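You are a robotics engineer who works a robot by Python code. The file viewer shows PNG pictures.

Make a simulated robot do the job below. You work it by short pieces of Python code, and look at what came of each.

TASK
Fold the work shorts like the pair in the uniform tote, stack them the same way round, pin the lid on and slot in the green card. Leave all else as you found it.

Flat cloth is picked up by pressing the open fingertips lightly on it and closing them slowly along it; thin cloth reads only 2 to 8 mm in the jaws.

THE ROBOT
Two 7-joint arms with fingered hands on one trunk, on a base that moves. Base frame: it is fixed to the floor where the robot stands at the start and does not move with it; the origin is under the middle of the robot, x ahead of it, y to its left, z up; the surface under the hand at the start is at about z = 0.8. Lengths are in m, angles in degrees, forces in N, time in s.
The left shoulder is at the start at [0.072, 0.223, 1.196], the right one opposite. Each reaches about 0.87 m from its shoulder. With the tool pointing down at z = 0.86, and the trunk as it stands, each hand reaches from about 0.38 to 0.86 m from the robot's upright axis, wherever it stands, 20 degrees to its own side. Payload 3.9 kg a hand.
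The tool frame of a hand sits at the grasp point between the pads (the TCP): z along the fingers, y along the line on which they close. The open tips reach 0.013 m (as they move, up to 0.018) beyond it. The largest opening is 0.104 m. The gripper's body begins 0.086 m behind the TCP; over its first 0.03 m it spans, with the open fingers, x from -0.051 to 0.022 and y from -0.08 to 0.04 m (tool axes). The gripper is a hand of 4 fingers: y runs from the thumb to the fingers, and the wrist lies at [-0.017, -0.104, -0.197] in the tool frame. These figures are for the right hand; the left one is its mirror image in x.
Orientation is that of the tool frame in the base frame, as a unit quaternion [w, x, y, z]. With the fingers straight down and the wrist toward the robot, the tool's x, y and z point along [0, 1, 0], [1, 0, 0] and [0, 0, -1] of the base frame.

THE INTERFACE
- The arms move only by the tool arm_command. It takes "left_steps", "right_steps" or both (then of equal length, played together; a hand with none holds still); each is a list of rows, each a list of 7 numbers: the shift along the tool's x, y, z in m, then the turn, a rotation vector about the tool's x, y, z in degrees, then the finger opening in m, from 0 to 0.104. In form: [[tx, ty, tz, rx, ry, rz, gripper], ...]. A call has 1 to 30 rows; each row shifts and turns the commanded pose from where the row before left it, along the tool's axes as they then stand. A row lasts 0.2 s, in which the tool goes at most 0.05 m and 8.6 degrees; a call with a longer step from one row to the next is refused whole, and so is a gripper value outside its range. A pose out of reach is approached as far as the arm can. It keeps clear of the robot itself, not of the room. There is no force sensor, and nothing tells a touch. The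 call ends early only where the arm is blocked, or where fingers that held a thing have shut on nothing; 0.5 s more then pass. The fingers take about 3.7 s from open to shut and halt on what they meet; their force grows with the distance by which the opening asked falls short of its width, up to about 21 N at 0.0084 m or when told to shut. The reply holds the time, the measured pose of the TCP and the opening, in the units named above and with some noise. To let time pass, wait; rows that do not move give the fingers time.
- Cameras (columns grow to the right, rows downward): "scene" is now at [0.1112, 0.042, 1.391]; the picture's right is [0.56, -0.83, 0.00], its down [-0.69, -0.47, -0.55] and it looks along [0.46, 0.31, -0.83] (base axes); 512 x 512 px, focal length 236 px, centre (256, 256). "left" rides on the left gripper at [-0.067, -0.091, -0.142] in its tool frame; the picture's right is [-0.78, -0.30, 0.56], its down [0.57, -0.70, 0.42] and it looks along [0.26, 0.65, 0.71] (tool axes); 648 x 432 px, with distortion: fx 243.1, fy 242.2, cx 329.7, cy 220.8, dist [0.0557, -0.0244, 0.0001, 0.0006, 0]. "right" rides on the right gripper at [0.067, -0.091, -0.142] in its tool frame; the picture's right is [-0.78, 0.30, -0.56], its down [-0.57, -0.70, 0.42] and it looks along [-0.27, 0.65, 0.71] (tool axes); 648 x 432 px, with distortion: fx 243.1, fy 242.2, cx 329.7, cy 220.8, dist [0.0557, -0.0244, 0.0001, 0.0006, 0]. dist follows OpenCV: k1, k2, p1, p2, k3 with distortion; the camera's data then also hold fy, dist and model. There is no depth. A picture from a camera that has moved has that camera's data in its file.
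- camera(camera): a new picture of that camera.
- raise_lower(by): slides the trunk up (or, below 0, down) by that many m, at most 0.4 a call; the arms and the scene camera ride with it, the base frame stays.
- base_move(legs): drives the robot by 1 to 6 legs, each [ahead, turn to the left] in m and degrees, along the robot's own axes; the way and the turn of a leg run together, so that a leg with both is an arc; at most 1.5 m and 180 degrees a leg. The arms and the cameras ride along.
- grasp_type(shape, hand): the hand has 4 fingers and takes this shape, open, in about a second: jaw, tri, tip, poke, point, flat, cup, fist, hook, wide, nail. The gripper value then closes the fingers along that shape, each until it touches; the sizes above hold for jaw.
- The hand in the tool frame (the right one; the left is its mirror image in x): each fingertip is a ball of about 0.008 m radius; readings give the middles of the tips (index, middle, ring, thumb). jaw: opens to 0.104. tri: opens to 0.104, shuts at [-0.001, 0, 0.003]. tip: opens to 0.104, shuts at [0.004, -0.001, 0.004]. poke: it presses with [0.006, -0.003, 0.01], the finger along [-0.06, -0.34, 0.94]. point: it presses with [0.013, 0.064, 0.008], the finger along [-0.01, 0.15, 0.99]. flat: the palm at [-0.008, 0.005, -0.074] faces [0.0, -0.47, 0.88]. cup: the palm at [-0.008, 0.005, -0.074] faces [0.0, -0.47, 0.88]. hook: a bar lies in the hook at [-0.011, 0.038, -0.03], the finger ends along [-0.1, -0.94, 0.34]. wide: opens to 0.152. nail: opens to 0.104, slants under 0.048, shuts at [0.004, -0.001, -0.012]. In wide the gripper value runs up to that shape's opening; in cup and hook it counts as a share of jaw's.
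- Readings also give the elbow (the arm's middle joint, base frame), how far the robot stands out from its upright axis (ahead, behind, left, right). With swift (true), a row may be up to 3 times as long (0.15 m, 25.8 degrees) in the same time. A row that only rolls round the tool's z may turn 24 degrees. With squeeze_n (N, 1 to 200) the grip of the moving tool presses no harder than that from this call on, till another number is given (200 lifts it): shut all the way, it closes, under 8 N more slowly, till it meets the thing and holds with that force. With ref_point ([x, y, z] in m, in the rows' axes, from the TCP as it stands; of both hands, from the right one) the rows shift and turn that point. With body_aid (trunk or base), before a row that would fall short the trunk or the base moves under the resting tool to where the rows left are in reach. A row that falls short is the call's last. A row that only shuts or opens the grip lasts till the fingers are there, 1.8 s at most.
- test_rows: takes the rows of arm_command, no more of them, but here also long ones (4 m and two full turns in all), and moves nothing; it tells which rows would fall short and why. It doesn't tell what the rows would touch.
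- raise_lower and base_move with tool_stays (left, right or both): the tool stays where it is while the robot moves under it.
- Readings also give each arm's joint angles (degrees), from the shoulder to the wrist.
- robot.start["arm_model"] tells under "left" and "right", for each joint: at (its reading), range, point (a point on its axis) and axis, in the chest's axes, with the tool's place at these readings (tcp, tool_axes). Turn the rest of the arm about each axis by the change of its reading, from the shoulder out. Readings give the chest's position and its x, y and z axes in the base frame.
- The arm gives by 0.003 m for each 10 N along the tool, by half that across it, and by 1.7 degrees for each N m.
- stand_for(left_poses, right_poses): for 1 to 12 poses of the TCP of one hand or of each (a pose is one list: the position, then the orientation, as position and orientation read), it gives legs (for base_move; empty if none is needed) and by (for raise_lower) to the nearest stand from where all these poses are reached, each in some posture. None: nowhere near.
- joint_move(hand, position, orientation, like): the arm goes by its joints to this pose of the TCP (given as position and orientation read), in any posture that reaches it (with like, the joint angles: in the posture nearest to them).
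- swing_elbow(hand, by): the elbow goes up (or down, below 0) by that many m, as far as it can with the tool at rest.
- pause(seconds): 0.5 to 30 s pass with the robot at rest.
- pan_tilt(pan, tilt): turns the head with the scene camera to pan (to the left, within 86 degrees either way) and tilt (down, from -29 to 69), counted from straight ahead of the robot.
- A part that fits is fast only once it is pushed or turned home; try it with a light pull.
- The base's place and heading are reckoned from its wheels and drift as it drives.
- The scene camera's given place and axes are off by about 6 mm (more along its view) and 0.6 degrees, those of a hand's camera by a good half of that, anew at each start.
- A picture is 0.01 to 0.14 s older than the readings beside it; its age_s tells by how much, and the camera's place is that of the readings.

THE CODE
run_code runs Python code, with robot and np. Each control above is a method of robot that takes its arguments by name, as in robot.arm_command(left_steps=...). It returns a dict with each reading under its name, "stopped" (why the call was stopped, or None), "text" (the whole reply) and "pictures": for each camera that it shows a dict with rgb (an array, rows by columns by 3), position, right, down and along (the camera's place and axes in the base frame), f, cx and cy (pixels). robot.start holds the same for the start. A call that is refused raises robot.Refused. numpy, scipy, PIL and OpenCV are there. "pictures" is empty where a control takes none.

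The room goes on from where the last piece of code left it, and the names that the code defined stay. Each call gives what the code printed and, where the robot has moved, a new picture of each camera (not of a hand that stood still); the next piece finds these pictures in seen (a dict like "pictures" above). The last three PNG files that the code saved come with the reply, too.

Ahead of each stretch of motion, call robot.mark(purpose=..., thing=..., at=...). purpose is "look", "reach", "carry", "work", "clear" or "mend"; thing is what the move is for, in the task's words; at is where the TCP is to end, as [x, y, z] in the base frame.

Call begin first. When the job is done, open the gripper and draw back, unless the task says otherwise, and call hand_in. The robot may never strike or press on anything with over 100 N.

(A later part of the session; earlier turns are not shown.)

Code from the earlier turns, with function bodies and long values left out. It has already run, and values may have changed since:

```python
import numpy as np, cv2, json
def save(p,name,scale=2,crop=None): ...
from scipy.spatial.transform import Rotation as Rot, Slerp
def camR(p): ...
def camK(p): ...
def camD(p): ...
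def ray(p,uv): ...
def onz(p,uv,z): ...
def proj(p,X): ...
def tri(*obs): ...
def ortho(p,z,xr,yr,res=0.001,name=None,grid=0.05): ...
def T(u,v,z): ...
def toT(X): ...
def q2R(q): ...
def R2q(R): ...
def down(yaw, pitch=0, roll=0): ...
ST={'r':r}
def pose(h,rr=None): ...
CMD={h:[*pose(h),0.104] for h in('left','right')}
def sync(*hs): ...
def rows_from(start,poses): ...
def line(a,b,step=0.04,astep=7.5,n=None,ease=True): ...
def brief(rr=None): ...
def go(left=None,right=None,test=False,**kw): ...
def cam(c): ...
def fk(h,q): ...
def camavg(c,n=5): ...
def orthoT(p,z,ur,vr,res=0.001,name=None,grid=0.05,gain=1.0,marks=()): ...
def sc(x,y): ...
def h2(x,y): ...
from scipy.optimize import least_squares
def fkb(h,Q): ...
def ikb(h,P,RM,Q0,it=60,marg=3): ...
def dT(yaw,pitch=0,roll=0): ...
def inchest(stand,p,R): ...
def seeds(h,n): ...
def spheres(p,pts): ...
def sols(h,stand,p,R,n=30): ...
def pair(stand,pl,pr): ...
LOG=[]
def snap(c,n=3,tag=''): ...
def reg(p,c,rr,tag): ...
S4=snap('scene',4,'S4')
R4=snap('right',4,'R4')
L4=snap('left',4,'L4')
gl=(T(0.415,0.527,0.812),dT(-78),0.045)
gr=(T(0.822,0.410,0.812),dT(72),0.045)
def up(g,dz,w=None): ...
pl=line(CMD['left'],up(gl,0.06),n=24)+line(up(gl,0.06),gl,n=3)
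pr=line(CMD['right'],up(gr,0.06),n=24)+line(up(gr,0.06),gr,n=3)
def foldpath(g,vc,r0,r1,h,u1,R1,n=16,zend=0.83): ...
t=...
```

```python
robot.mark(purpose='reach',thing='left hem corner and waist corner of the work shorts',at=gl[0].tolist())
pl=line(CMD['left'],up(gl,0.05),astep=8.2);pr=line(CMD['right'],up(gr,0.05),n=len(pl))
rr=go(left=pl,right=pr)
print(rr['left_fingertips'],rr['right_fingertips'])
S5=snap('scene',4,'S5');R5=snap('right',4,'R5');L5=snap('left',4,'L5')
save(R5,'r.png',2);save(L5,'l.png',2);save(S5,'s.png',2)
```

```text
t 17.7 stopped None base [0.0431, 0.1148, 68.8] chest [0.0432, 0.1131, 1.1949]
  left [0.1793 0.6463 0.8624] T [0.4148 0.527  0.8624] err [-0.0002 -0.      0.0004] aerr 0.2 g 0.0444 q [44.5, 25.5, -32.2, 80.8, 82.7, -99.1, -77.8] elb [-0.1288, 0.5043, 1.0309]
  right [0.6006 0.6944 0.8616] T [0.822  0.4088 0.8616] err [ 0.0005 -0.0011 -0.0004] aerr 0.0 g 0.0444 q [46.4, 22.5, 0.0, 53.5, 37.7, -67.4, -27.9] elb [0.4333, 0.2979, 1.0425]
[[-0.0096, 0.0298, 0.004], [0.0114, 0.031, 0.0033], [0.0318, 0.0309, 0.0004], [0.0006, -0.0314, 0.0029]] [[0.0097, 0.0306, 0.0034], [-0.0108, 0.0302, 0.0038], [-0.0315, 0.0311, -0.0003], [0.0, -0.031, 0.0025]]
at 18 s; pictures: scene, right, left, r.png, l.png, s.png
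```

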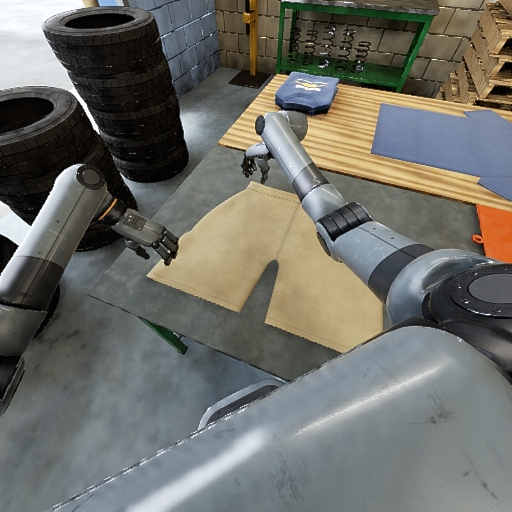

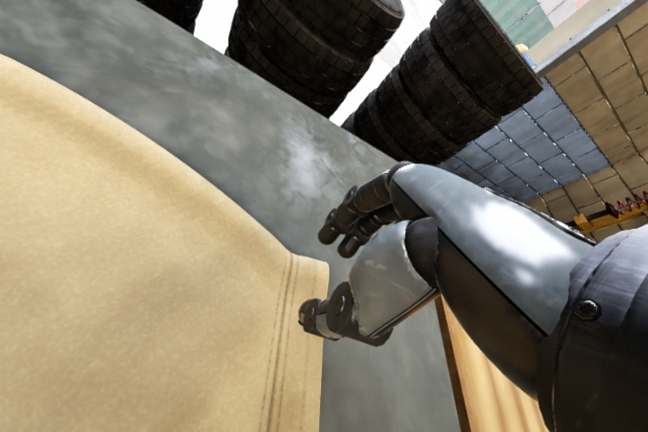

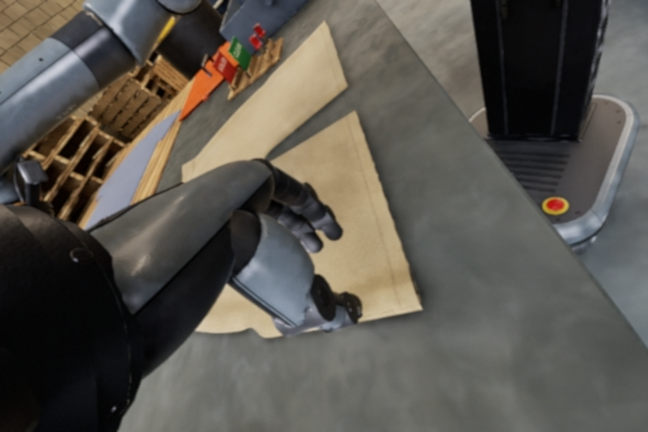

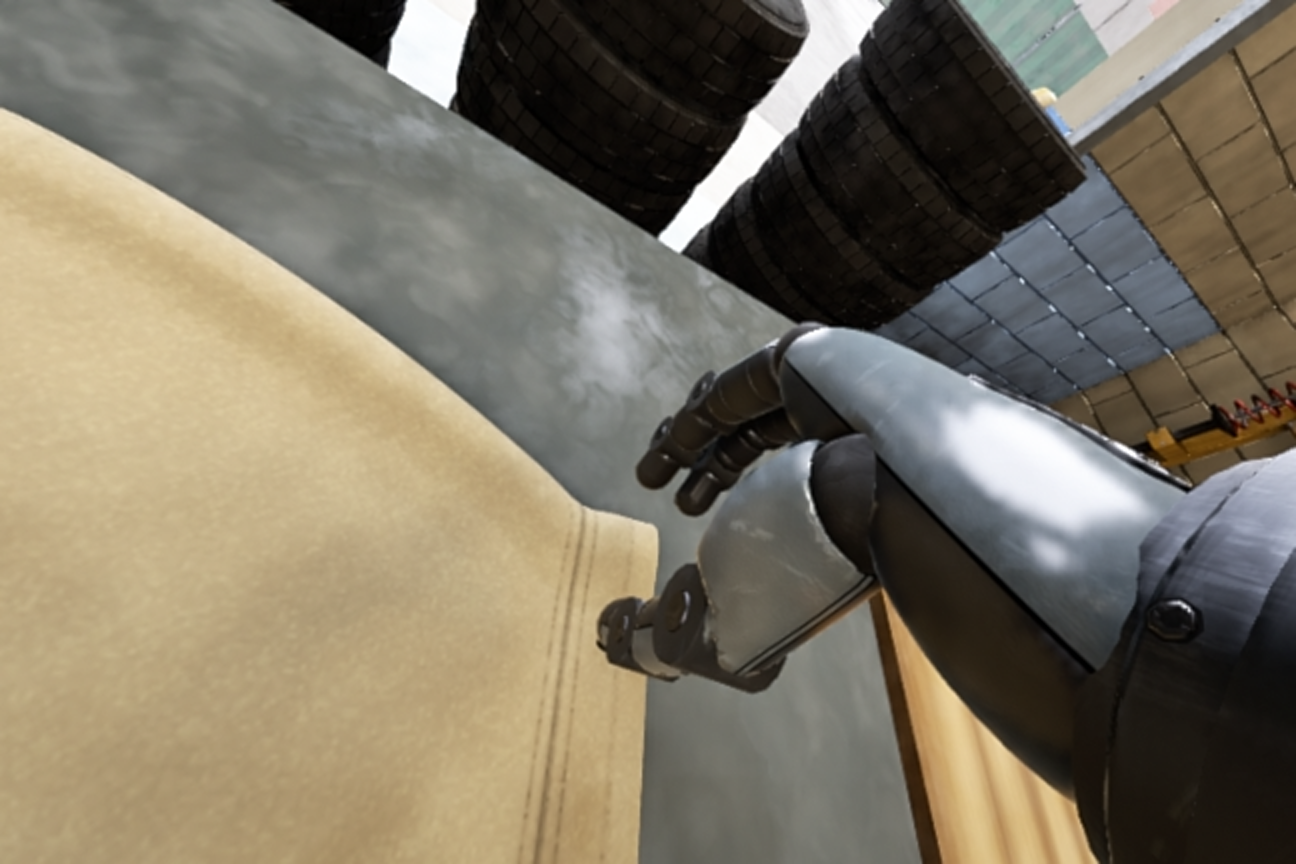

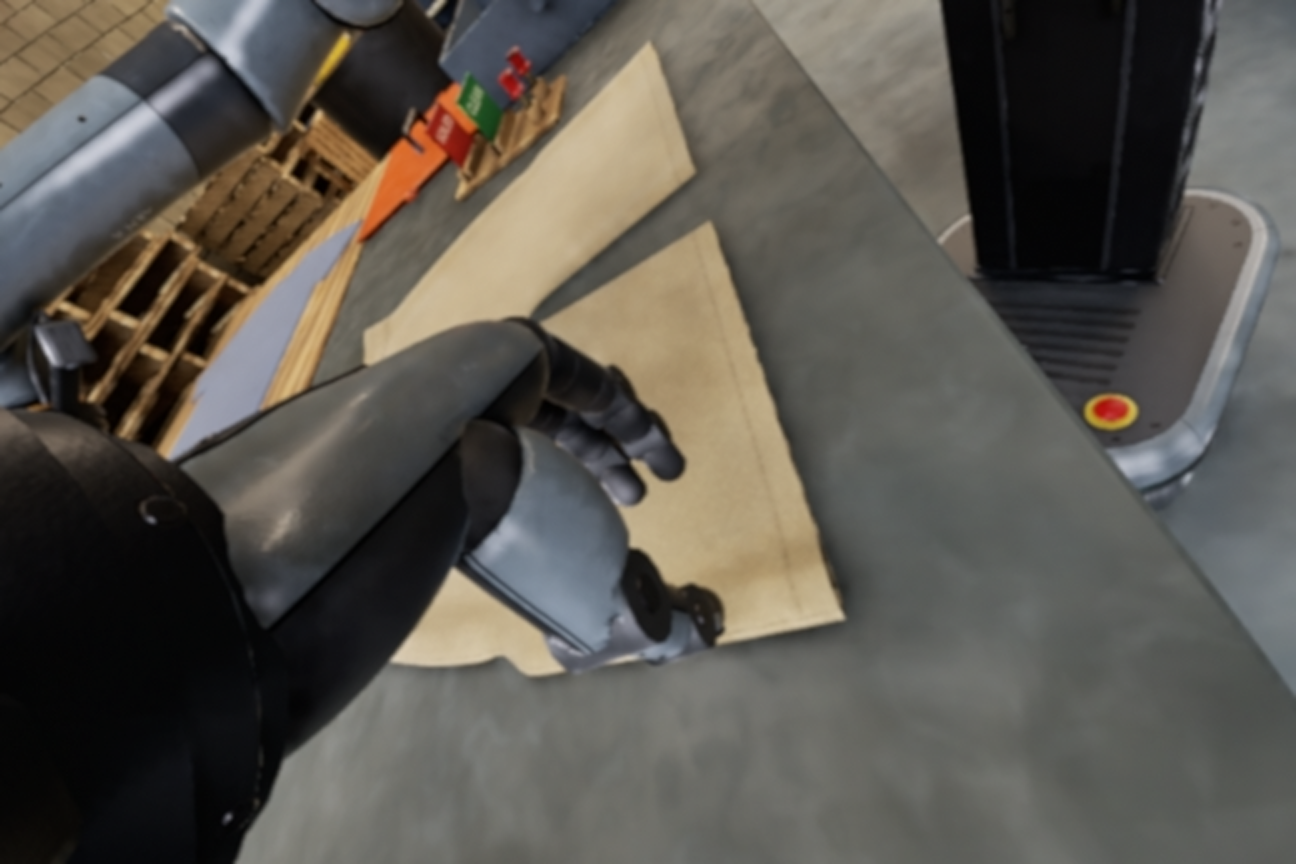

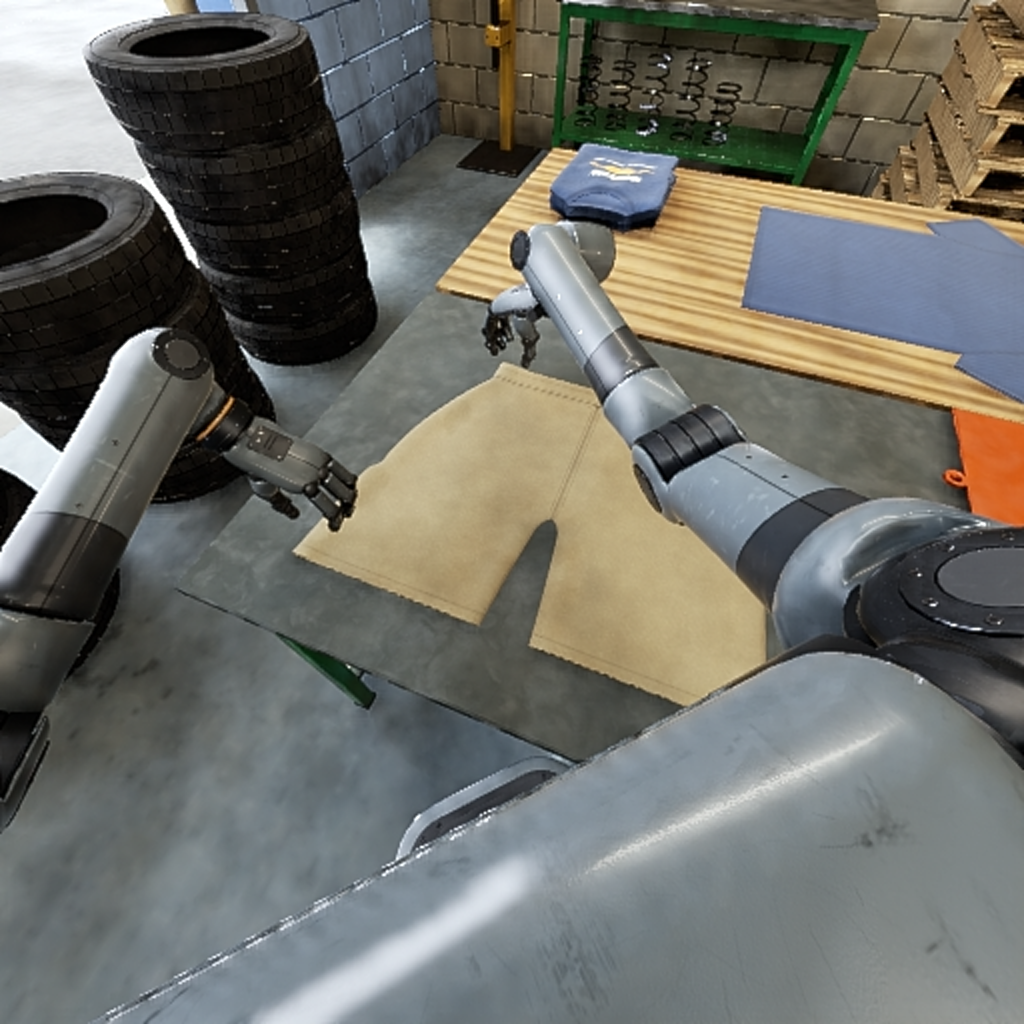

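```python
UR=(0.27,1.04);VR=(-0.78,0.68);RES=0.002
def prep(p,z=0.80):
    im=orthoT(p,z,UR,VR,RES,grid=0).astype(np.float32)
    g=np.log(im.mean(2)+5)
    hp=cv2.GaussianBlur(g,(0,0),1.2)-cv2.GaussianBlur(g,(0,0),5)
    mx=im.max(2);mn=im.min(2);m=((mx-mn)/(mx+1)<0.22)&(mx>50)&(mx<190)&(np.abs(hp)<0.08)
    m=cv2.erode(m.astype(np.uint8),np.ones((13,13),np.uint8))
    return hp,m
def plane_matches(views,z=0.80,H=14,SR=10,thr=0.8):
    pr_=[prep(p,z) for p in views];out=[]
    for i in range(len(views)):
      for j in range(i+1,len(views)):
        if np.linalg.norm(views[i]['position']-views[j]['position'])<0.02: continue
        a,ma=pr_[i];b,mb=pr_[j];cnt=0
        for r_ in range(H+SR,a.shape[0]-H-SR,12):
          for c in range(H+SR,a.shape[1]-H-SR,12):
            if ma[r_-H:r_+H+1,c-H:c+H+1].mean()<0.97 or mb[r_-H:r_+H+1,c-H:c+H+1].mean()<0.9: continue
            cc=cv2.matchTemplate(b[r_-H-SR:r_+H+SR+1,c-H-SR:c+H+SR+1],a[r_-H:r_+H+1,c-H:c+H+1],cv2.TM_CCOEFF_NORMED)
            y,x=np.unravel_index(cc.argmax(),cc.shape)
            if cc[y,x]<thr or min(x,y)==0 or max(x,y)==2*SR: continue
            dx=0.5*(cc[y,x-1]-cc[y,x+1])/(cc[y,x-1]-2*cc[y,x]+cc[y,x+1]);dy=0.5*(cc[y-1,x]-cc[y+1,x])/(cc[y-1,x]-2*cc[y,x]+cc[y+1,x])
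            Xa=T(UR[1]-r_*RES,VR[1]-c*RES,z);Xb=T(UR[1]-(r_+y+dy-SR)*RES,VR[1]-(c+x+dx-SR)*RES,z)
            out.append((i,j,proj(views[i],Xa)[0],proj(views[j],Xb)[0]));cnt+=1
        if cnt: print(views[i]['tag'],views[j]['tag'],cnt,end='; ')
    return out
VW=list(LOG);M=plane_matches(VW);print(len(M))
for p,h in((R5,'right'),(L5,'left')):
    pp,RR=pose(h,p['r']);print(h,proj(p,pp+RR.apply(p['r'][h+'_fingertips']))*2+0.5)
```

```text
S Rr 10; S S2 103; S L2 74; S S3 44; S S4 19; S S5 55; S L5 6; Rr S2 33; Rr L2 37; Rr S3 6; Rr L5 2; S2 L2 71; S2 S3 41; S2 S4 26; S2 S5 54; S2 L5 4; L2 S3 43; L2 S4 36; L2 R4 20; L2 S5 57; L2 L5 30; S3 S4 28; S3 R4 6; S3 L4 14; S3 S5 35; S3 R5 1; S3 L5 4; S4 R4 37; S4 L4 28; S4 R5 3; R4 S5 6; R4 R5 1; L4 S5 18; S5 R5 3; S5 L5 3; 958
right [[656.5576 467.147 ]
 [694.0414 495.758 ]
 [737.721  517.5159]
 [624.0647 621.8018]]
left [[660.8432 466.3342]
 [620.2242 491.6269]
 [579.8749 515.6825]
 [691.0466 618.7162]]
at 18 s; pictures: none, as the robot has not moved
```

```python
CAMS=['scene','left','right']
def nrm(p,uv):
    q=cv2.undistortPoints(np.array(uv,float).reshape(-1,1,2),camK(p),camD(p))[:,0];d=np.c_[q,np.ones(len(q))];return d/np.linalg.norm(d,axis=1)[:,None]
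def sift_matches(views,pairs=None):
    sift=cv2.SIFT_create(contrastThreshold=0.02);out=[]
    for p in views:
        if 'kp' not in p:
            g=cv2.cvtColor(p['rgb'],cv2.COLOR_RGB2GRAY);k,d=sift.detectAndCompute(g,None);p['kp']=np.array([a.pt for a in k])-0.25;p['ds']=d
    bf=cv2.BFMatcher()
    for i in range(len(views)):
      for j in range(i+1,len(views)):
        a,b=views[i],views[j];base=b['position']-a['position']
        if np.linalg.norm(base)<0.03: continue
        ms=[m for m,n in bf.knnMatch(a['ds'],b['ds'],k=2) if m.distance<0.7*n.distance]
        if len(ms)<4: continue
        ua=a['kp'][[m.queryIdx for m in ms]];ub=b['kp'][[m.trainIdx for m in ms]]
        da=nrm(a,ua)@camR(a).T;db=nrm(b,ub)@camR(b).T
        n=np.cross(base,da);n/=np.linalg.norm(n,axis=1)[:,None];e=np.abs((n*db).sum(1))
        ok=(e<0.03)&(np.linalg.norm(ua-ub,axis=1)>3)&((da*db).sum(1)>0.6)&((da-db)@base>-0.005)
        if ok.sum()<4: continue
        for k in np.where(ok)[0][:60]: out.append((i,j,ua[k],ub[k]))
    return out
def BA(views,M,E,tips=(),pts=()):
    st=sorted(set(p['stand'] for p in views));nv=len(views);ns=len(st)
    def pack(M): return np.array([m[0] for m in M]),np.array([m[1] for m in M]),np.array([nrm(views[m[0]],m[2])[0] for m in M]),np.array([nrm(views[m[1]],m[3])[0] for m in M])
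    Mi,Mj,Ma,Mb=pack(M);Ei,Ej,Ea,Eb=pack(E)
    ci=np.array([CAMS.index(p['cam']) for p in views]);si=np.array([st.index(p['stand']) for p in views])
    R0=Rot.from_matrix(np.array([camR(p) for p in views])).as_matrix();O0=np.array([p['position'] for p in views]);B0=np.array([[*p['r']['robot x, y, heading'][:2],0] for p in views])
    sig=np.r_[[.005,.005,.009,.009,.009,.009],[.003,.003,.005,.005,.005,.005]*2,[0.02],[1e-5]*3,[.008,.008,.012]*(ns-1),[.0008,.0008,.0008,.002,.002,.002]*nv]
    tp=[(i,X,nrm(views[i],uv)[0]) for i,X,uv in tips]
    pp=[[(i,nrm(views[i],uv)[0]) for i,uv in o] for o in pts]
    def unp(x):
        x=x*sig;c=x[:18].reshape(3,6);z=0.8+x[18];s=np.cumsum(x[19:19+3*ns].reshape(ns,3),0);v=x[19+3*ns:].reshape(nv,6)
        d=c[ci]+v;R=R0@Rot.from_rotvec(d[:,3:]).as_matrix();O=O0+np.einsum('nij,nj->ni',R0,d[:,:3])
        Rs=Rot.from_rotvec(s[si,2:3]*[0,0,1]).as_matrix();R=Rs@R;O=np.einsum('nij,nj->ni',Rs,O-B0)+B0+np.c_[s[si,:2],np.zeros(nv)]
        return c,z,s,R,O
    def f(x):
        c,z,s,R,O=unp(x)
        da=np.einsum('nij,nj->ni',R[Mi],Ma);db=np.einsum('nij,nj->ni',R[Mj],Mb)
        ta=(z-O[Mi,2])/da[:,2];tb=(z-O[Mj,2])/db[:,2]
        e1=((O[Mi]+da*ta[:,None])-(O[Mj]+db*tb[:,None]))[:,:2]/(np.hypot(ta,tb)/240*0.8)[:,None]
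        da=np.einsum('nij,nj->ni',R[Ei],Ea);db=np.einsum('nij,nj->ni',R[Ej],Eb);b=O[Ej]-O[Ei]
        na=np.cross(b,da);nb=np.cross(b,db);e2=(na*db).sum(1)/np.sqrt((na**2).sum(1)+(nb**2).sum(1))*240/0.6
        e=np.r_[e1.ravel(),e2];e=np.sign(e)*np.sqrt(np.log1p(e**2))
        e3=[np.cross(R[i]@d,(X-O[i])/np.linalg.norm(X-O[i]))*240/1.5 for i,X,d in tp]
        for o in pp:
            A=np.zeros((3,3));bb=np.zeros(3)
            for i,d in o: d=R[i]@d;Mx=np.eye(3)-np.outer(d,d);A+=Mx;bb+=Mx@O[i]
            X=np.linalg.solve(A,bb)
            for i,d in o: e3.append(np.cross(R[i]@d,(X-O[i])/np.linalg.norm(X-O[i]))*240/0.6)
        return np.r_[e,np.ravel(e3),x]
    res=least_squares(f,np.zeros(len(sig)),max_nfev=60)
    c,z,s,R,O=unp(res.x);cov=np.linalg.inv(res.jac.T@res.jac);sd=np.sqrt(np.diag(cov))*sig
    print('z',z,'+-',sd[18],'med plane',np.median(np.abs(res.fun[:2*len(M)])),'med epi',np.median(np.abs(res.fun[2*len(M):2*len(M)+len(E)])),len(M),len(E))
    for k in range(3): print(CAMS[k],c[k,:3]*1000,np.degrees(c[k,3:]),'sd',sd[6*k:6*k+3]*1000,np.degrees(sd[6*k+3:6*k+6]))
    print('stands',s*[1000,1000,57.3])
    return {CAMS[k]:c[k] for k in range(3)},z,s,R,O
E=sift_matches(VW)
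CAL,ZT,_,_,_=BA(VW,M,E)
def C(p):
    q=dict(p);c=CAL[p['cam']];R0=camR(p);R=R0@Rot.from_rotvec(c[3:]).as_matrix();q['position']=p['position']+R0@c[:3];q['right'],q['down'],q['along']=R.T;return q
X,e=tri((C(R4),(217,157)),(C(R5),h2(657,526)),(C(S4),h2(502,362)));print(toT(X),e)
X,e=tri((C(R4),(190,155)),(C(R5),h2(584,506)));print(toT(X),e)
X,e=tri((C(L4),(542,191)),(C(L5),h2(845,620)),(C(S4),h2(292,551)));print(toT(X),e)
```

```text
z 0.7985299910700239 +- 0.0028851030906562646 med plane 0.0681119276736869 med epi 0.22520453674179533 958 422
scene [-5.1677  1.179   8.777 ] [ 0.0148 -0.1399 -0.6767] sd [0.9663 1.718  2.122 ] [0.0965 0.0956 0.1175]
left [-0.2473  1.3953 -0.9748] [-0.299  -0.2361 -0.3238] sd [1.5312 1.533  2.2123] [0.1091 0.1077 0.112 ]
right [0.4906 0.192  2.1984] [0.0353 0.2126 0.3609] sd [1.7117 1.6379 2.321 ] [0.1382 0.1238 0.1314]
stands [[-0.      0.     -0.    ]
 [-1.087   1.1227  0.1047]]
[0.8612 0.4432 0.8033] [0.001, 0.001, 0.001]
[0.8216 0.4466 0.7959] [0.0001, 0.0001]
[0.3759 0.5592 0.8051] [0.0013, 0.0018, 0.0009]
at 18 s; pictures: none, as the robot has not moved
```

```python
gl=(T(0.412,0.523,0.811),dT(-78),0.045); gr=(T(0.822,0.407,0.811),dT(72),0.045)
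def zs(g,dzs): return [up(g,d) for d in dzs]
rr=go(left=zs(gl,[0.032,0.016,0.007,0.003,0]),right=zs(gr,[0.032,0.016,0.007,0.003,0]))
print(rr['left_fingertips'],rr['right_fingertips'])
```

```text
t 19.2 stopped None base [0.0431, 0.1148, 68.8] chest [0.043, 0.1121, 1.1955]
  left [0.1786 0.64   0.8143] T [0.4117 0.5215 0.8143] err [ 0.0003 -0.0015  0.0033] aerr 0.3 g 0.0447 q [42.0, 23.8, -34.7, 76.9, 80.3, -95.0, -82.3] elb [-0.1237, 0.4952, 1.0169]
  right [0.602  0.6908 0.8151] T [0.822  0.405  0.8151] err [ 0.0007 -0.0019  0.0041] aerr 0.4 g 0.0444 q [46.7, 21.4, -0.8, 45.7, 39.1, -60.4, -31.9] elb [0.4282, 0.302, 1.0387]
[[-0.0096, 0.0298, 0.004], [0.0116, 0.0302, 0.0044], [0.0318, 0.0309, 0.0004], [0.0006, -0.0314, 0.0029]] [[0.0097, 0.0306, 0.0034], [-0.0108, 0.0302, 0.0038], [-0.0315, 0.0311, -0.0003], [-0.0012, -0.031, 0.0029]]
at 19 s; pictures: scene, right, left
```

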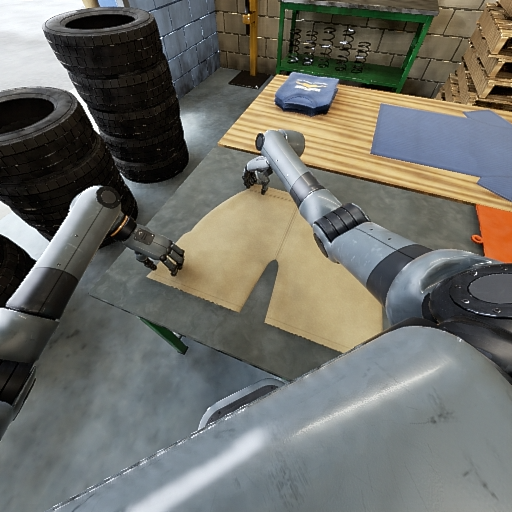

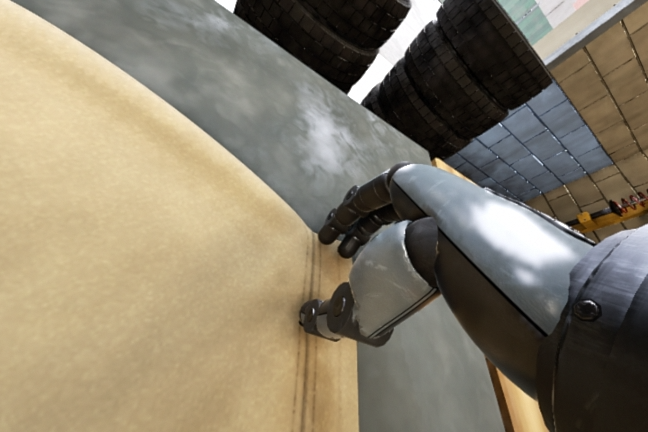

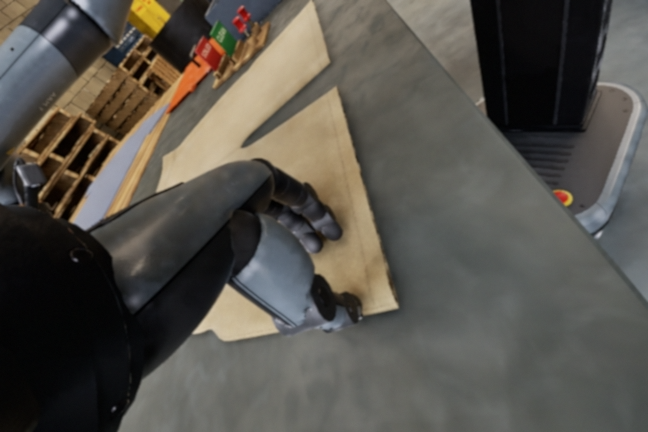

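```python
robot.mark(purpose='work',thing='pinch the left edge of the work shorts',at=gl[0].tolist())
ws=[0.041,0.037,0.033,0.029,0.025,0.021,0.017,0.013,0.009,0.005,0.0,0.0]
rr=go(left=[up(gl,0.001,w) for w in ws],right=[up(gr,0.0015,w) for w in ws])
print(rr['left_fingertips'],rr['right_fingertips'])
R6=snap('right',2,'R6');L6=snap('left',2,'L6')
save(R6,'r.png',4,(200,160,460,380));save(L6,'l.png',4,(200,160,460,380))
```

```text
t 22.4 stopped None base [0.0431, 0.1148, 68.8] chest [0.0435, 0.1124, 1.1953]
  left [0.1788 0.6397 0.8145] T [0.4118 0.5211 0.8145] err [ 0.0005 -0.0018  0.0025] aerr 0.3 g 0.0069 q [41.9, 23.9, -34.7, 77.3, 80.1, -95.0, -82.1] elb [-0.1277, 0.4961, 1.0145]
  right [0.6023 0.6914 0.8134] T [0.8225 0.4054 0.8134] err [ 0.001  -0.0013  0.0009] aerr 0.2 g 0.0064 q [46.6, 21.4, -0.8, 45.8, 39.2, -60.5, -31.9] elb [0.4306, 0.2995, 1.0359]
[[-0.0081, 0.0099, 0.0038], [0.0109, 0.0116, 0.0031], [0.0297, 0.0088, 0.0011], [0.0003, -0.0061, 0.001]] [[0.0074, 0.0079, 0.0039], [-0.0111, 0.0089, 0.0026], [-0.0301, 0.0075, 0.0002], [-0.0012, 0.0026, -0.0023]]
at 22 s; pictures: scene, right, left, r.png, l.png
```

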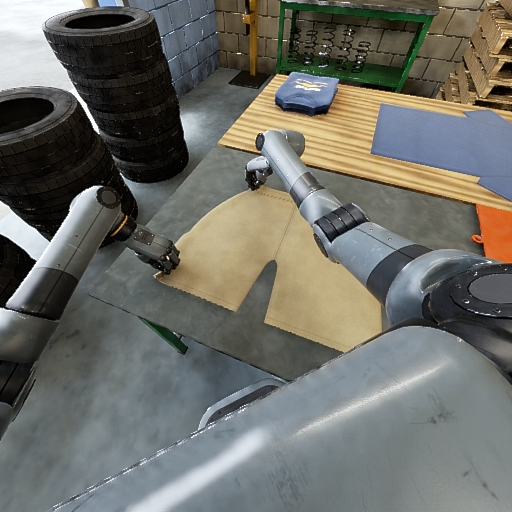

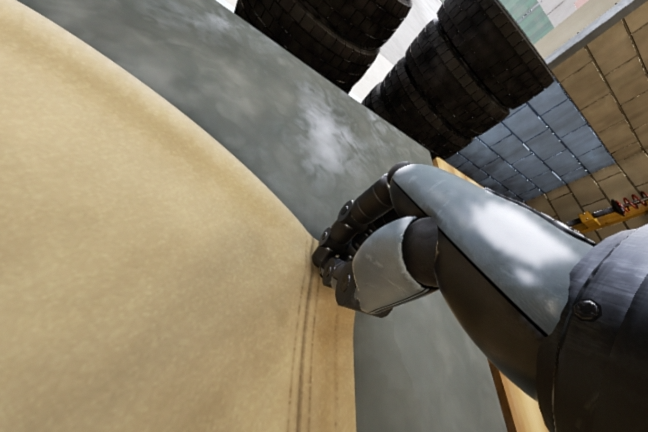

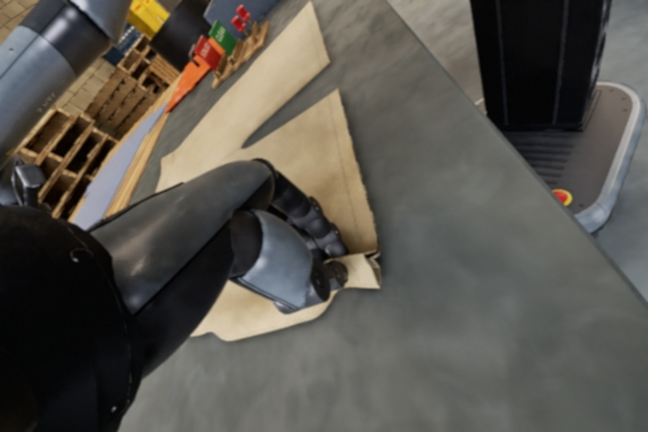

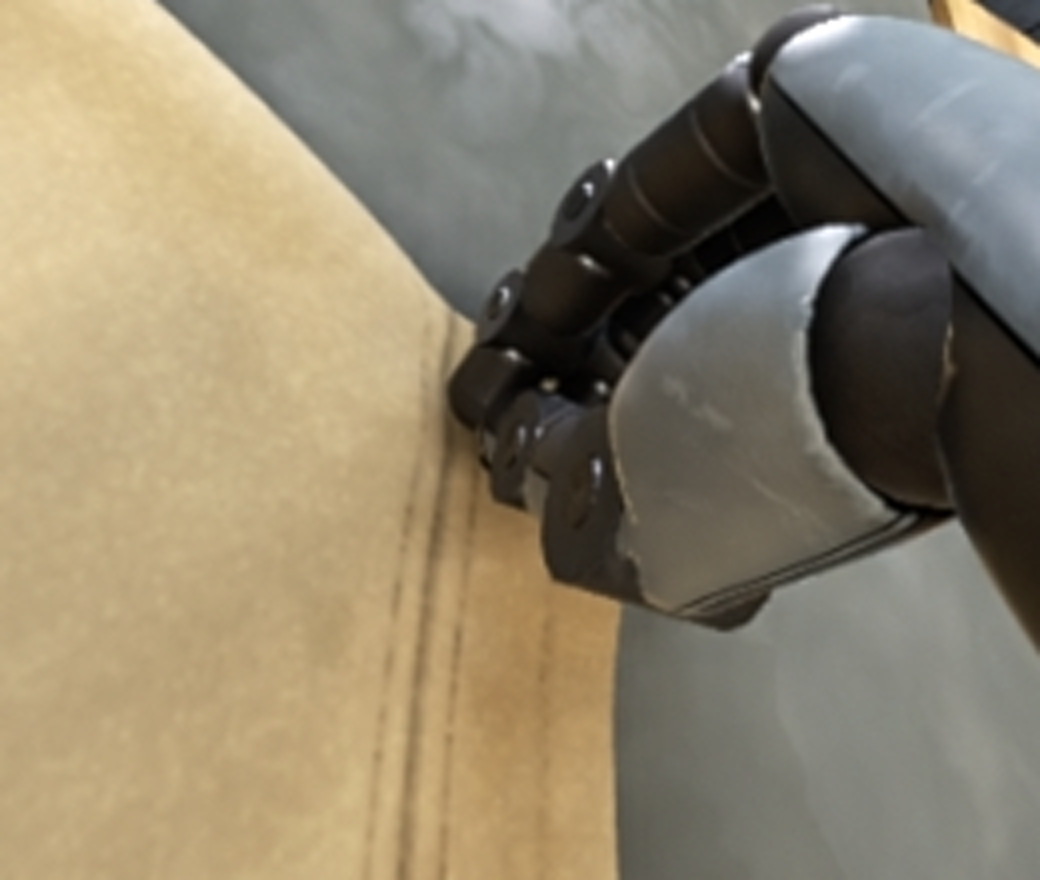

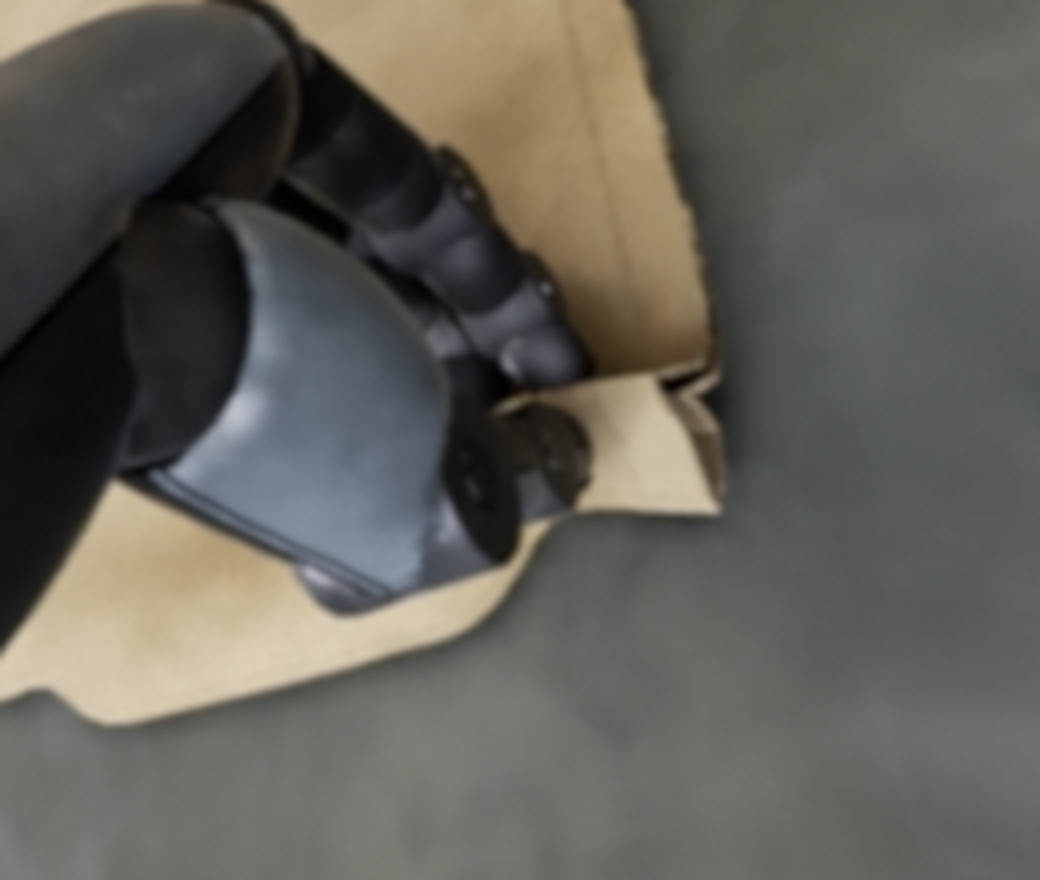

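```python
robot.mark(purpose='work',thing='fold the left leg of the work shorts over the right',at=T(0.412,-0.05,0.83).tolist())
def off(g,du=0,dv=0,dz=0,w=None,R=None): return (g[0]+T(du,dv,dz),g[1] if R is None else R,g[2] if w is None else w)
seq=[(0,0.006),(-0.001,0.014),(-0.003,0.023),(-0.005,0.032)]
rr=go(left=[off(gl,0,a,b,0) for a,b in seq],right=[off(gr,0,a,b,0) for a,b in seq])
print(rr['left_fingertips'],rr['right_fingertips'])
R6=snap('right',2,'R6');L6=snap('left',2,'L6')
save(R6,'r.png',4,(200,160,460,380));save(L6,'l.png',4,(200,160,460,380))
```

```text
!! time_s: 23.8
left_position: [0.1792, 0.6361, 0.843]
left_orientation: [-0.001, 0.954, 0.299, 0.001]
left_gripper_width: 0.0041
left_shape: jaw
left_fingertips: [[-0.0081, 0.0099, 0.0038], [0.0108, 0.0106, 0.0038], [0.0305, 0.0052, 0.0011], [0.0003, -0.0061, 0.001]]
left_joint angles: [42.3, 25.2, -33.1, 81.9, 81.4, -97.5, -78.1]
left_elbow: [-0.13, 0.5005, 1.0195]
right_position: [0.6032, 0.688, 0.8422]
right_orientation: [0.0, -0.04, 0.999, -0.001]
right_gripper_width: 0.0001
right_shape: jaw
right_fingertips: [[0.0071, 0.0058, 0.0039], [-0.0111, 0.0045, 0.0038], [-0.0298, 0.0046, 0.0013], [-0.001, -0.0042, 0.0022]]
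right_joint angles: [45.1, 22.3, 0.1, 52.4, 38.2, -65.4, -29.3]
right_elbow: [0.436, 0.2917, 1.0342]
left joints allow a turn about the tool's z of: [110.0, -170.0]
right joints allow a turn about the tool's z of: [100.0, -20.0]
trunk travel left (down, up): [-0.648, 0.292]
robot x, y, heading: [0.0431, 0.1148, 68.8]
stands out: [0.794, 0.235, 0.382, 0.42]
chest position: [0.0434, 0.1129, 1.1961]
chest axes: [[0.3619, 0.9322, -0.0002], [-0.9322, 0.3619, 0.0001], [0.0002, 0.0001, 1.0]]
head pan, tilt: [-24.9, 56.1]
stopped in row 4 (right hand): the held thing left the tool; the commanded pose is now the measured one
t 23.8 stopped stopped in row 4 (right hand): the held thing left the tool; the commanded pose is now the measured one base [0.0431, 0.1148, 68.8] chest [0.0434, 0.1129, 1.1961]
  left [0.1792 0.6361 0.843 ] T [0.4108 0.5177 0.843 ] err [-0.001  -0.0008 -0.    ] aerr 0.2 g 0.0041 q [42.3, 25.2, -33.1, 81.9, 81.4, -97.5, -78.1] elb [-0.13, 0.5005, 1.0195]
  right [0.6032 0.688  0.8422] T [0.822  0.4019 0.8422] err [ 0.     -0.0001 -0.0008] aerr 0.2 g 0.0001 q [45.1, 22.3, 0.1, 52.4, 38.2, -65.4, -29.3] elb [0.436, 0.2917, 1.0342]
[[-0.0081, 0.0099, 0.0038], [0.0108, 0.0106, 0.0038], [0.0305, 0.0052, 0.0011], [0.0003, -0.0061, 0.001]] [[0.0071, 0.0058, 0.0039], [-0.0111, 0.0045, 0.0038], [-0.0298, 0.0046, 0.0013], [-0.001, -0.0042, 0.0022]]
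at 24 s; pictures: scene, right, left, r.png, l.png
```

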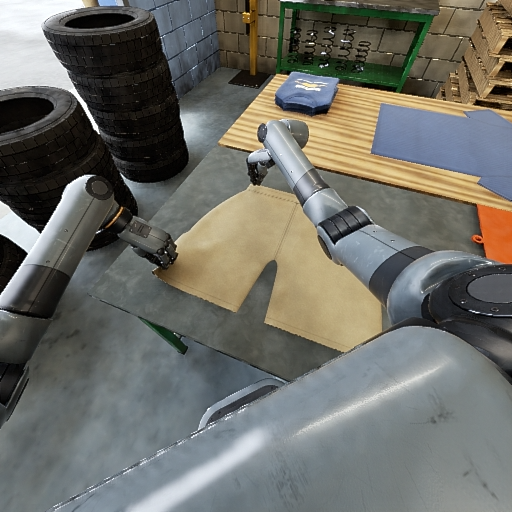

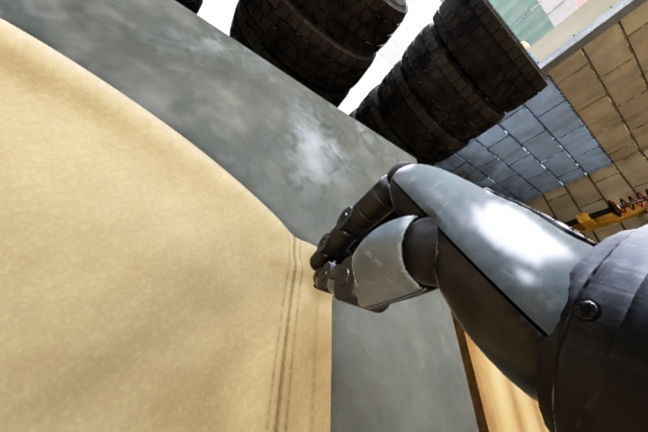

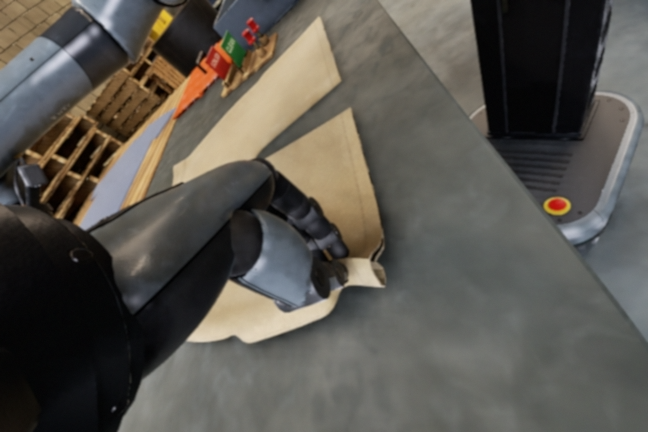

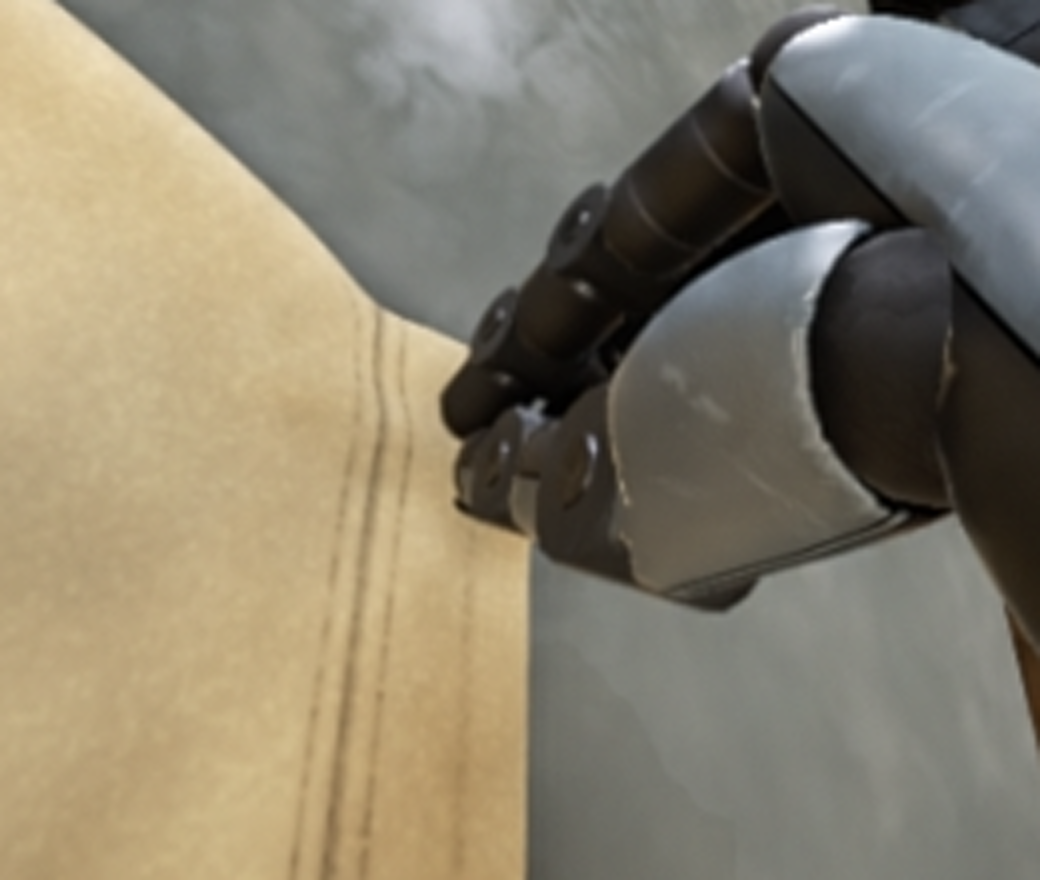

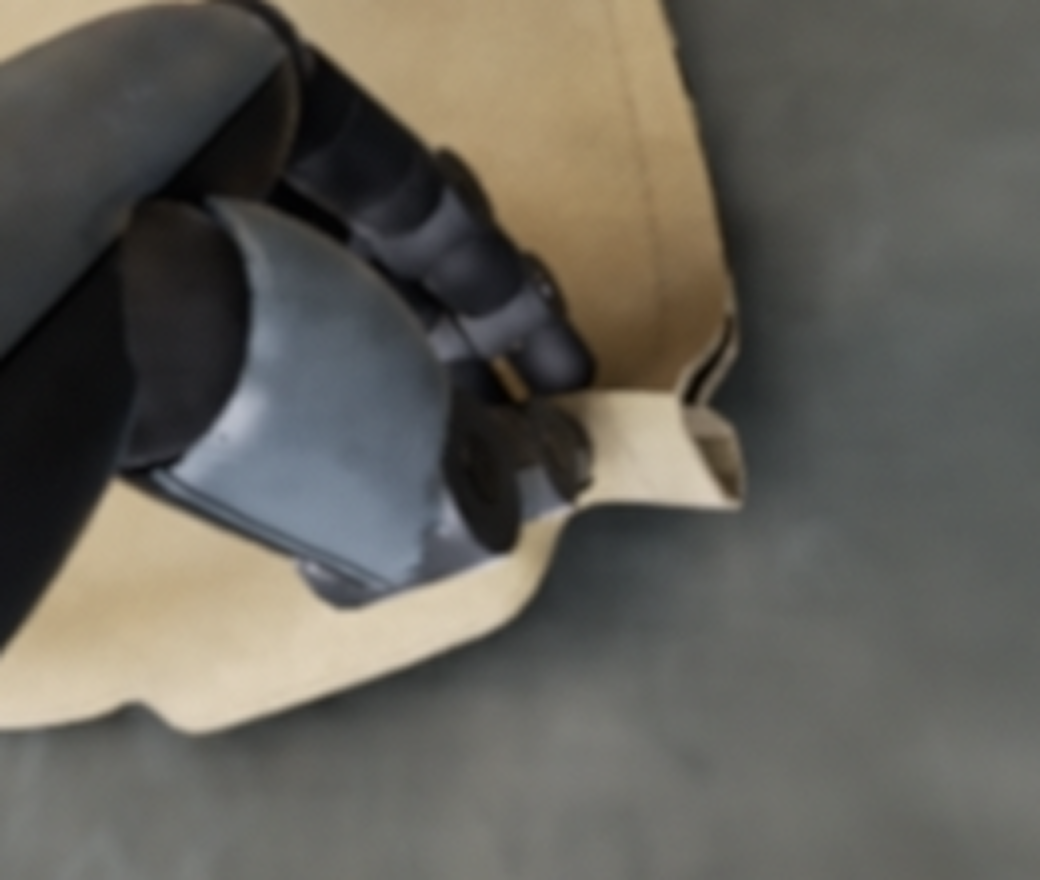

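```python
sync();CMD['left'][2]=0;CMD['right'][2]=0
gr=(T(0.783,0.402,0.811),dT(70),0.065)
tips=[toT(gr[0]+gr[1].apply(t)) for t in [[0.01,0.041,0],[-0.011,0.041,0],[-0.033,0.041,0],[0,-0.041,0]]]
orthoT(C(R6),0.804,(0.6,0.92),(0.25,0.58),0.0005,'o1.png',marks=tips)
orthoT(C(R5),0.804,(0.6,0.92),(0.25,0.58),0.0005,'o2.png',marks=tips)
```

```text
at 24 s; pictures: o1.png, o2.png
```

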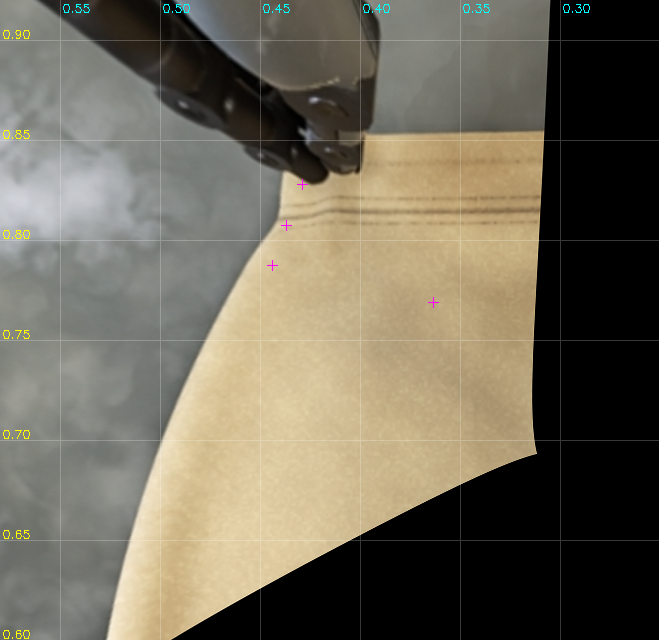

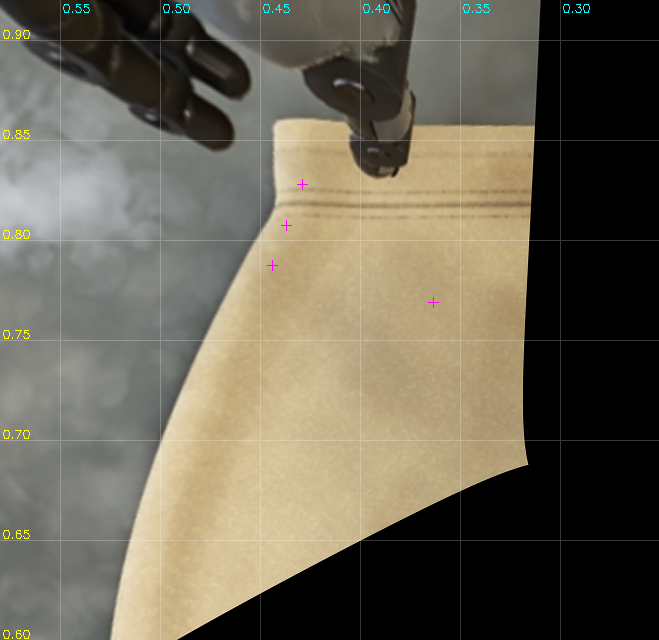

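```python
gr=(T(0.778,0.405,0.8115),dT(70),0.065)
robot.mark(purpose='mend',thing='waist corner of the work shorts',at=gr[0].tolist())
p=line(CMD['right'],up(gr,0.016),n=10)
p=[(a,b,0.065) for a,b,c in p]
rr=go(right=p+zs(gr,[0.013,0.009,0.005,0.002,0]))
print(rr['right_fingertips'])
ws=list(np.arange(0.061,0.028,-0.004))
rr=go(right=[up(gr,0.0,w) for w in ws])
print(rr['right_fingertips'])
R6=snap('right',2,'R6');save(R6,'r.png',4,(200,160,460,380))
```

```text
t 27.3 stopped None base [0.0431, 0.1148, 68.8] chest [0.0434, 0.1115, 1.1958]
  left [0.1793 0.6362 0.8446] T [0.4109 0.5177 0.8446] err [0.0001 0.0001 0.0016] aerr 0.0 g 0.0035 q [42.3, 25.1, -33.2, 81.8, 81.4, -97.5, -78.1] elb [-0.13, 0.5005, 1.0195]
  right [0.5612 0.6738 0.814 ] T [0.7778 0.405  0.814 ] err [-0.0002 -0.0001  0.0025] aerr 0.6 g 0.0639 q [35.8, 18.3, -1.1, 64.7, 32.4, -64.9, -22.6] elb [0.415, 0.2626, 0.9951]
[[0.0091, 0.04, 0.0038], [-0.0109, 0.0399, 0.0038], [-0.0326, 0.0404, -0.0001], [-0.0005, -0.0419, 0.003]]
t 29.8 stopped None base [0.0432, 0.1148, 68.8] chest [0.0434, 0.112, 1.1957]
  left [0.1792 0.6365 0.8445] T [0.4109 0.518  0.8445] err [0.     0.0004 0.0015] aerr 0.0 g 0.0035 q [42.3, 25.1, -33.2, 81.8, 81.4, -97.5, -78.1] elb [-0.13, 0.5005, 1.0195]
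  right [0.5612 0.6751 0.8138] T [0.7783 0.4062 0.8138] err [-0.0002  0.0012  0.0023] aerr 0.6 g 0.022 q [35.8, 18.2, -1.2, 64.6, 32.5, -64.8, -22.6] elb [0.4152, 0.264, 0.9951]
[[0.0075, 0.0149, 0.0029], [-0.0114, 0.0187, 0.0029], [-0.031, 0.0151, 0.0001], [-0.0009, -0.0137, 0.0009]]
at 30 s; pictures: scene, right, r.png
```

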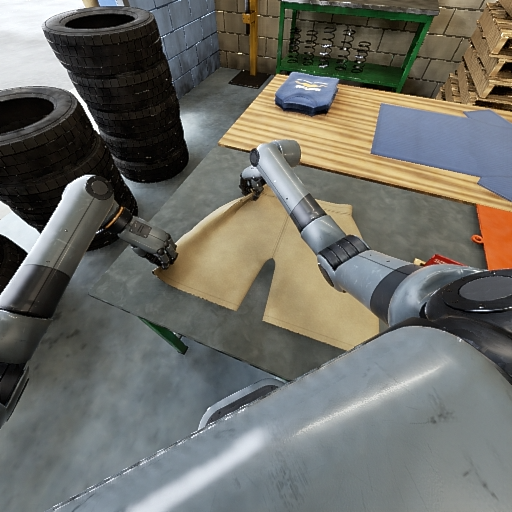

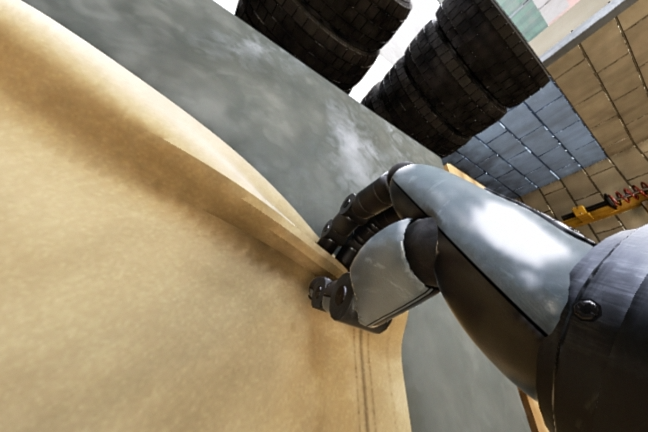

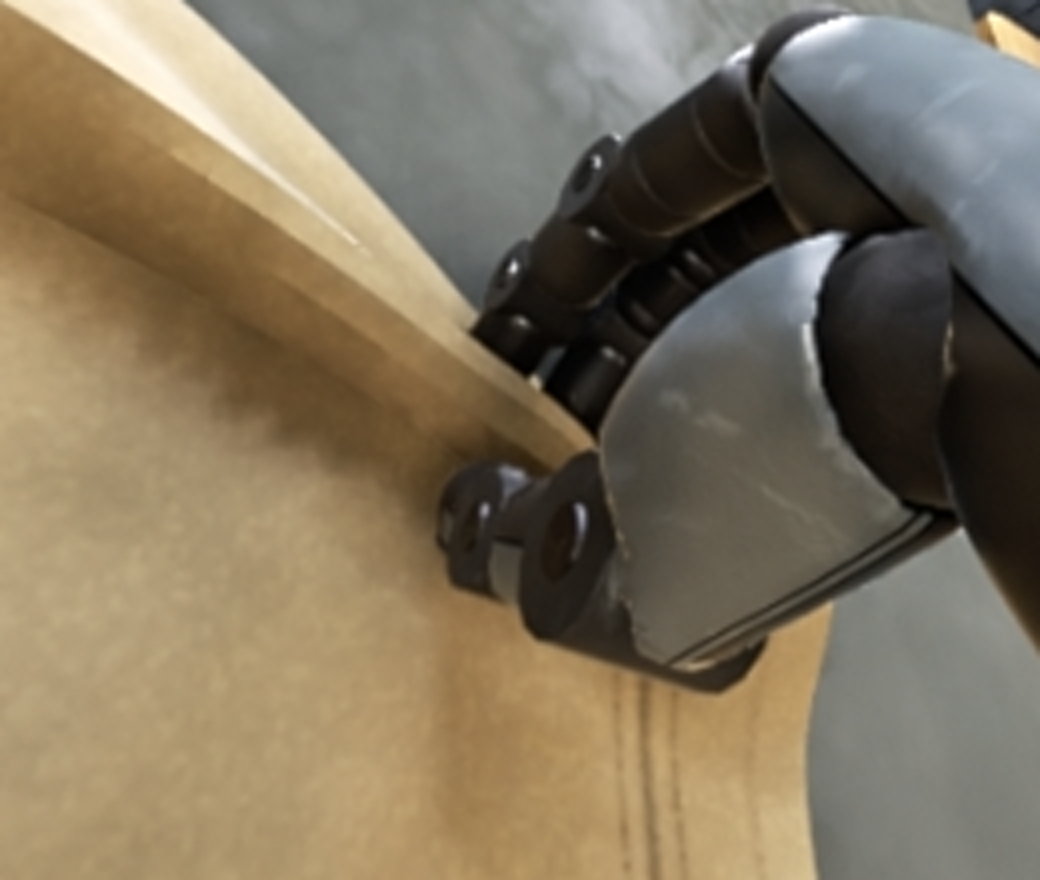

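```python
rr=go(right=[up(gr,d,w) for d,w in((0,0.02),(0.0005,0.014),(0.001,0.008),(0.001,0.0),(0.001,0.0))])
print(rr['right_fingertips'])
S6=snap('scene',3,'S6');L6=snap('left',3,'L6');R6=snap('right',2,'R6');save(R6,'r.png',4,(200,160,460,380))
orthoT(C(S6),0.803,(0.3,0.95),(-0.15,0.65),0.001,'o1.png')
orthoT(C(L6),0.803,(0.3,0.95),(-0.15,0.65),0.001,'o2.png')
```

```text
t 31.8 stopped None base [0.0431, 0.1148, 68.8] chest [0.0436, 0.112, 1.1957]
  left [0.1795 0.6365 0.8444] T [0.4112 0.5179 0.8444] err [0.0003 0.0004 0.0014] aerr 0.0 g 0.0035 q [42.3, 25.1, -33.2, 81.8, 81.4, -97.5, -78.1] elb [-0.13, 0.5005, 1.0195]
  right [0.5609 0.6749 0.8142] T [0.7779 0.4062 0.8142] err [-0.0005  0.001   0.0017] aerr 0.5 g 0.0086 q [35.9, 18.2, -1.2, 64.6, 32.4, -65.0, -22.5] elb [0.4124, 0.2673, 0.9939]
[[0.0076, 0.0095, 0.0021], [-0.0108, 0.0119, 0.0027], [-0.0303, 0.0095, 0.001], [-0.0002, -0.0067, 0.0005]]
at 32 s; pictures: scene, right, r.png, o1.png, o2.png
```

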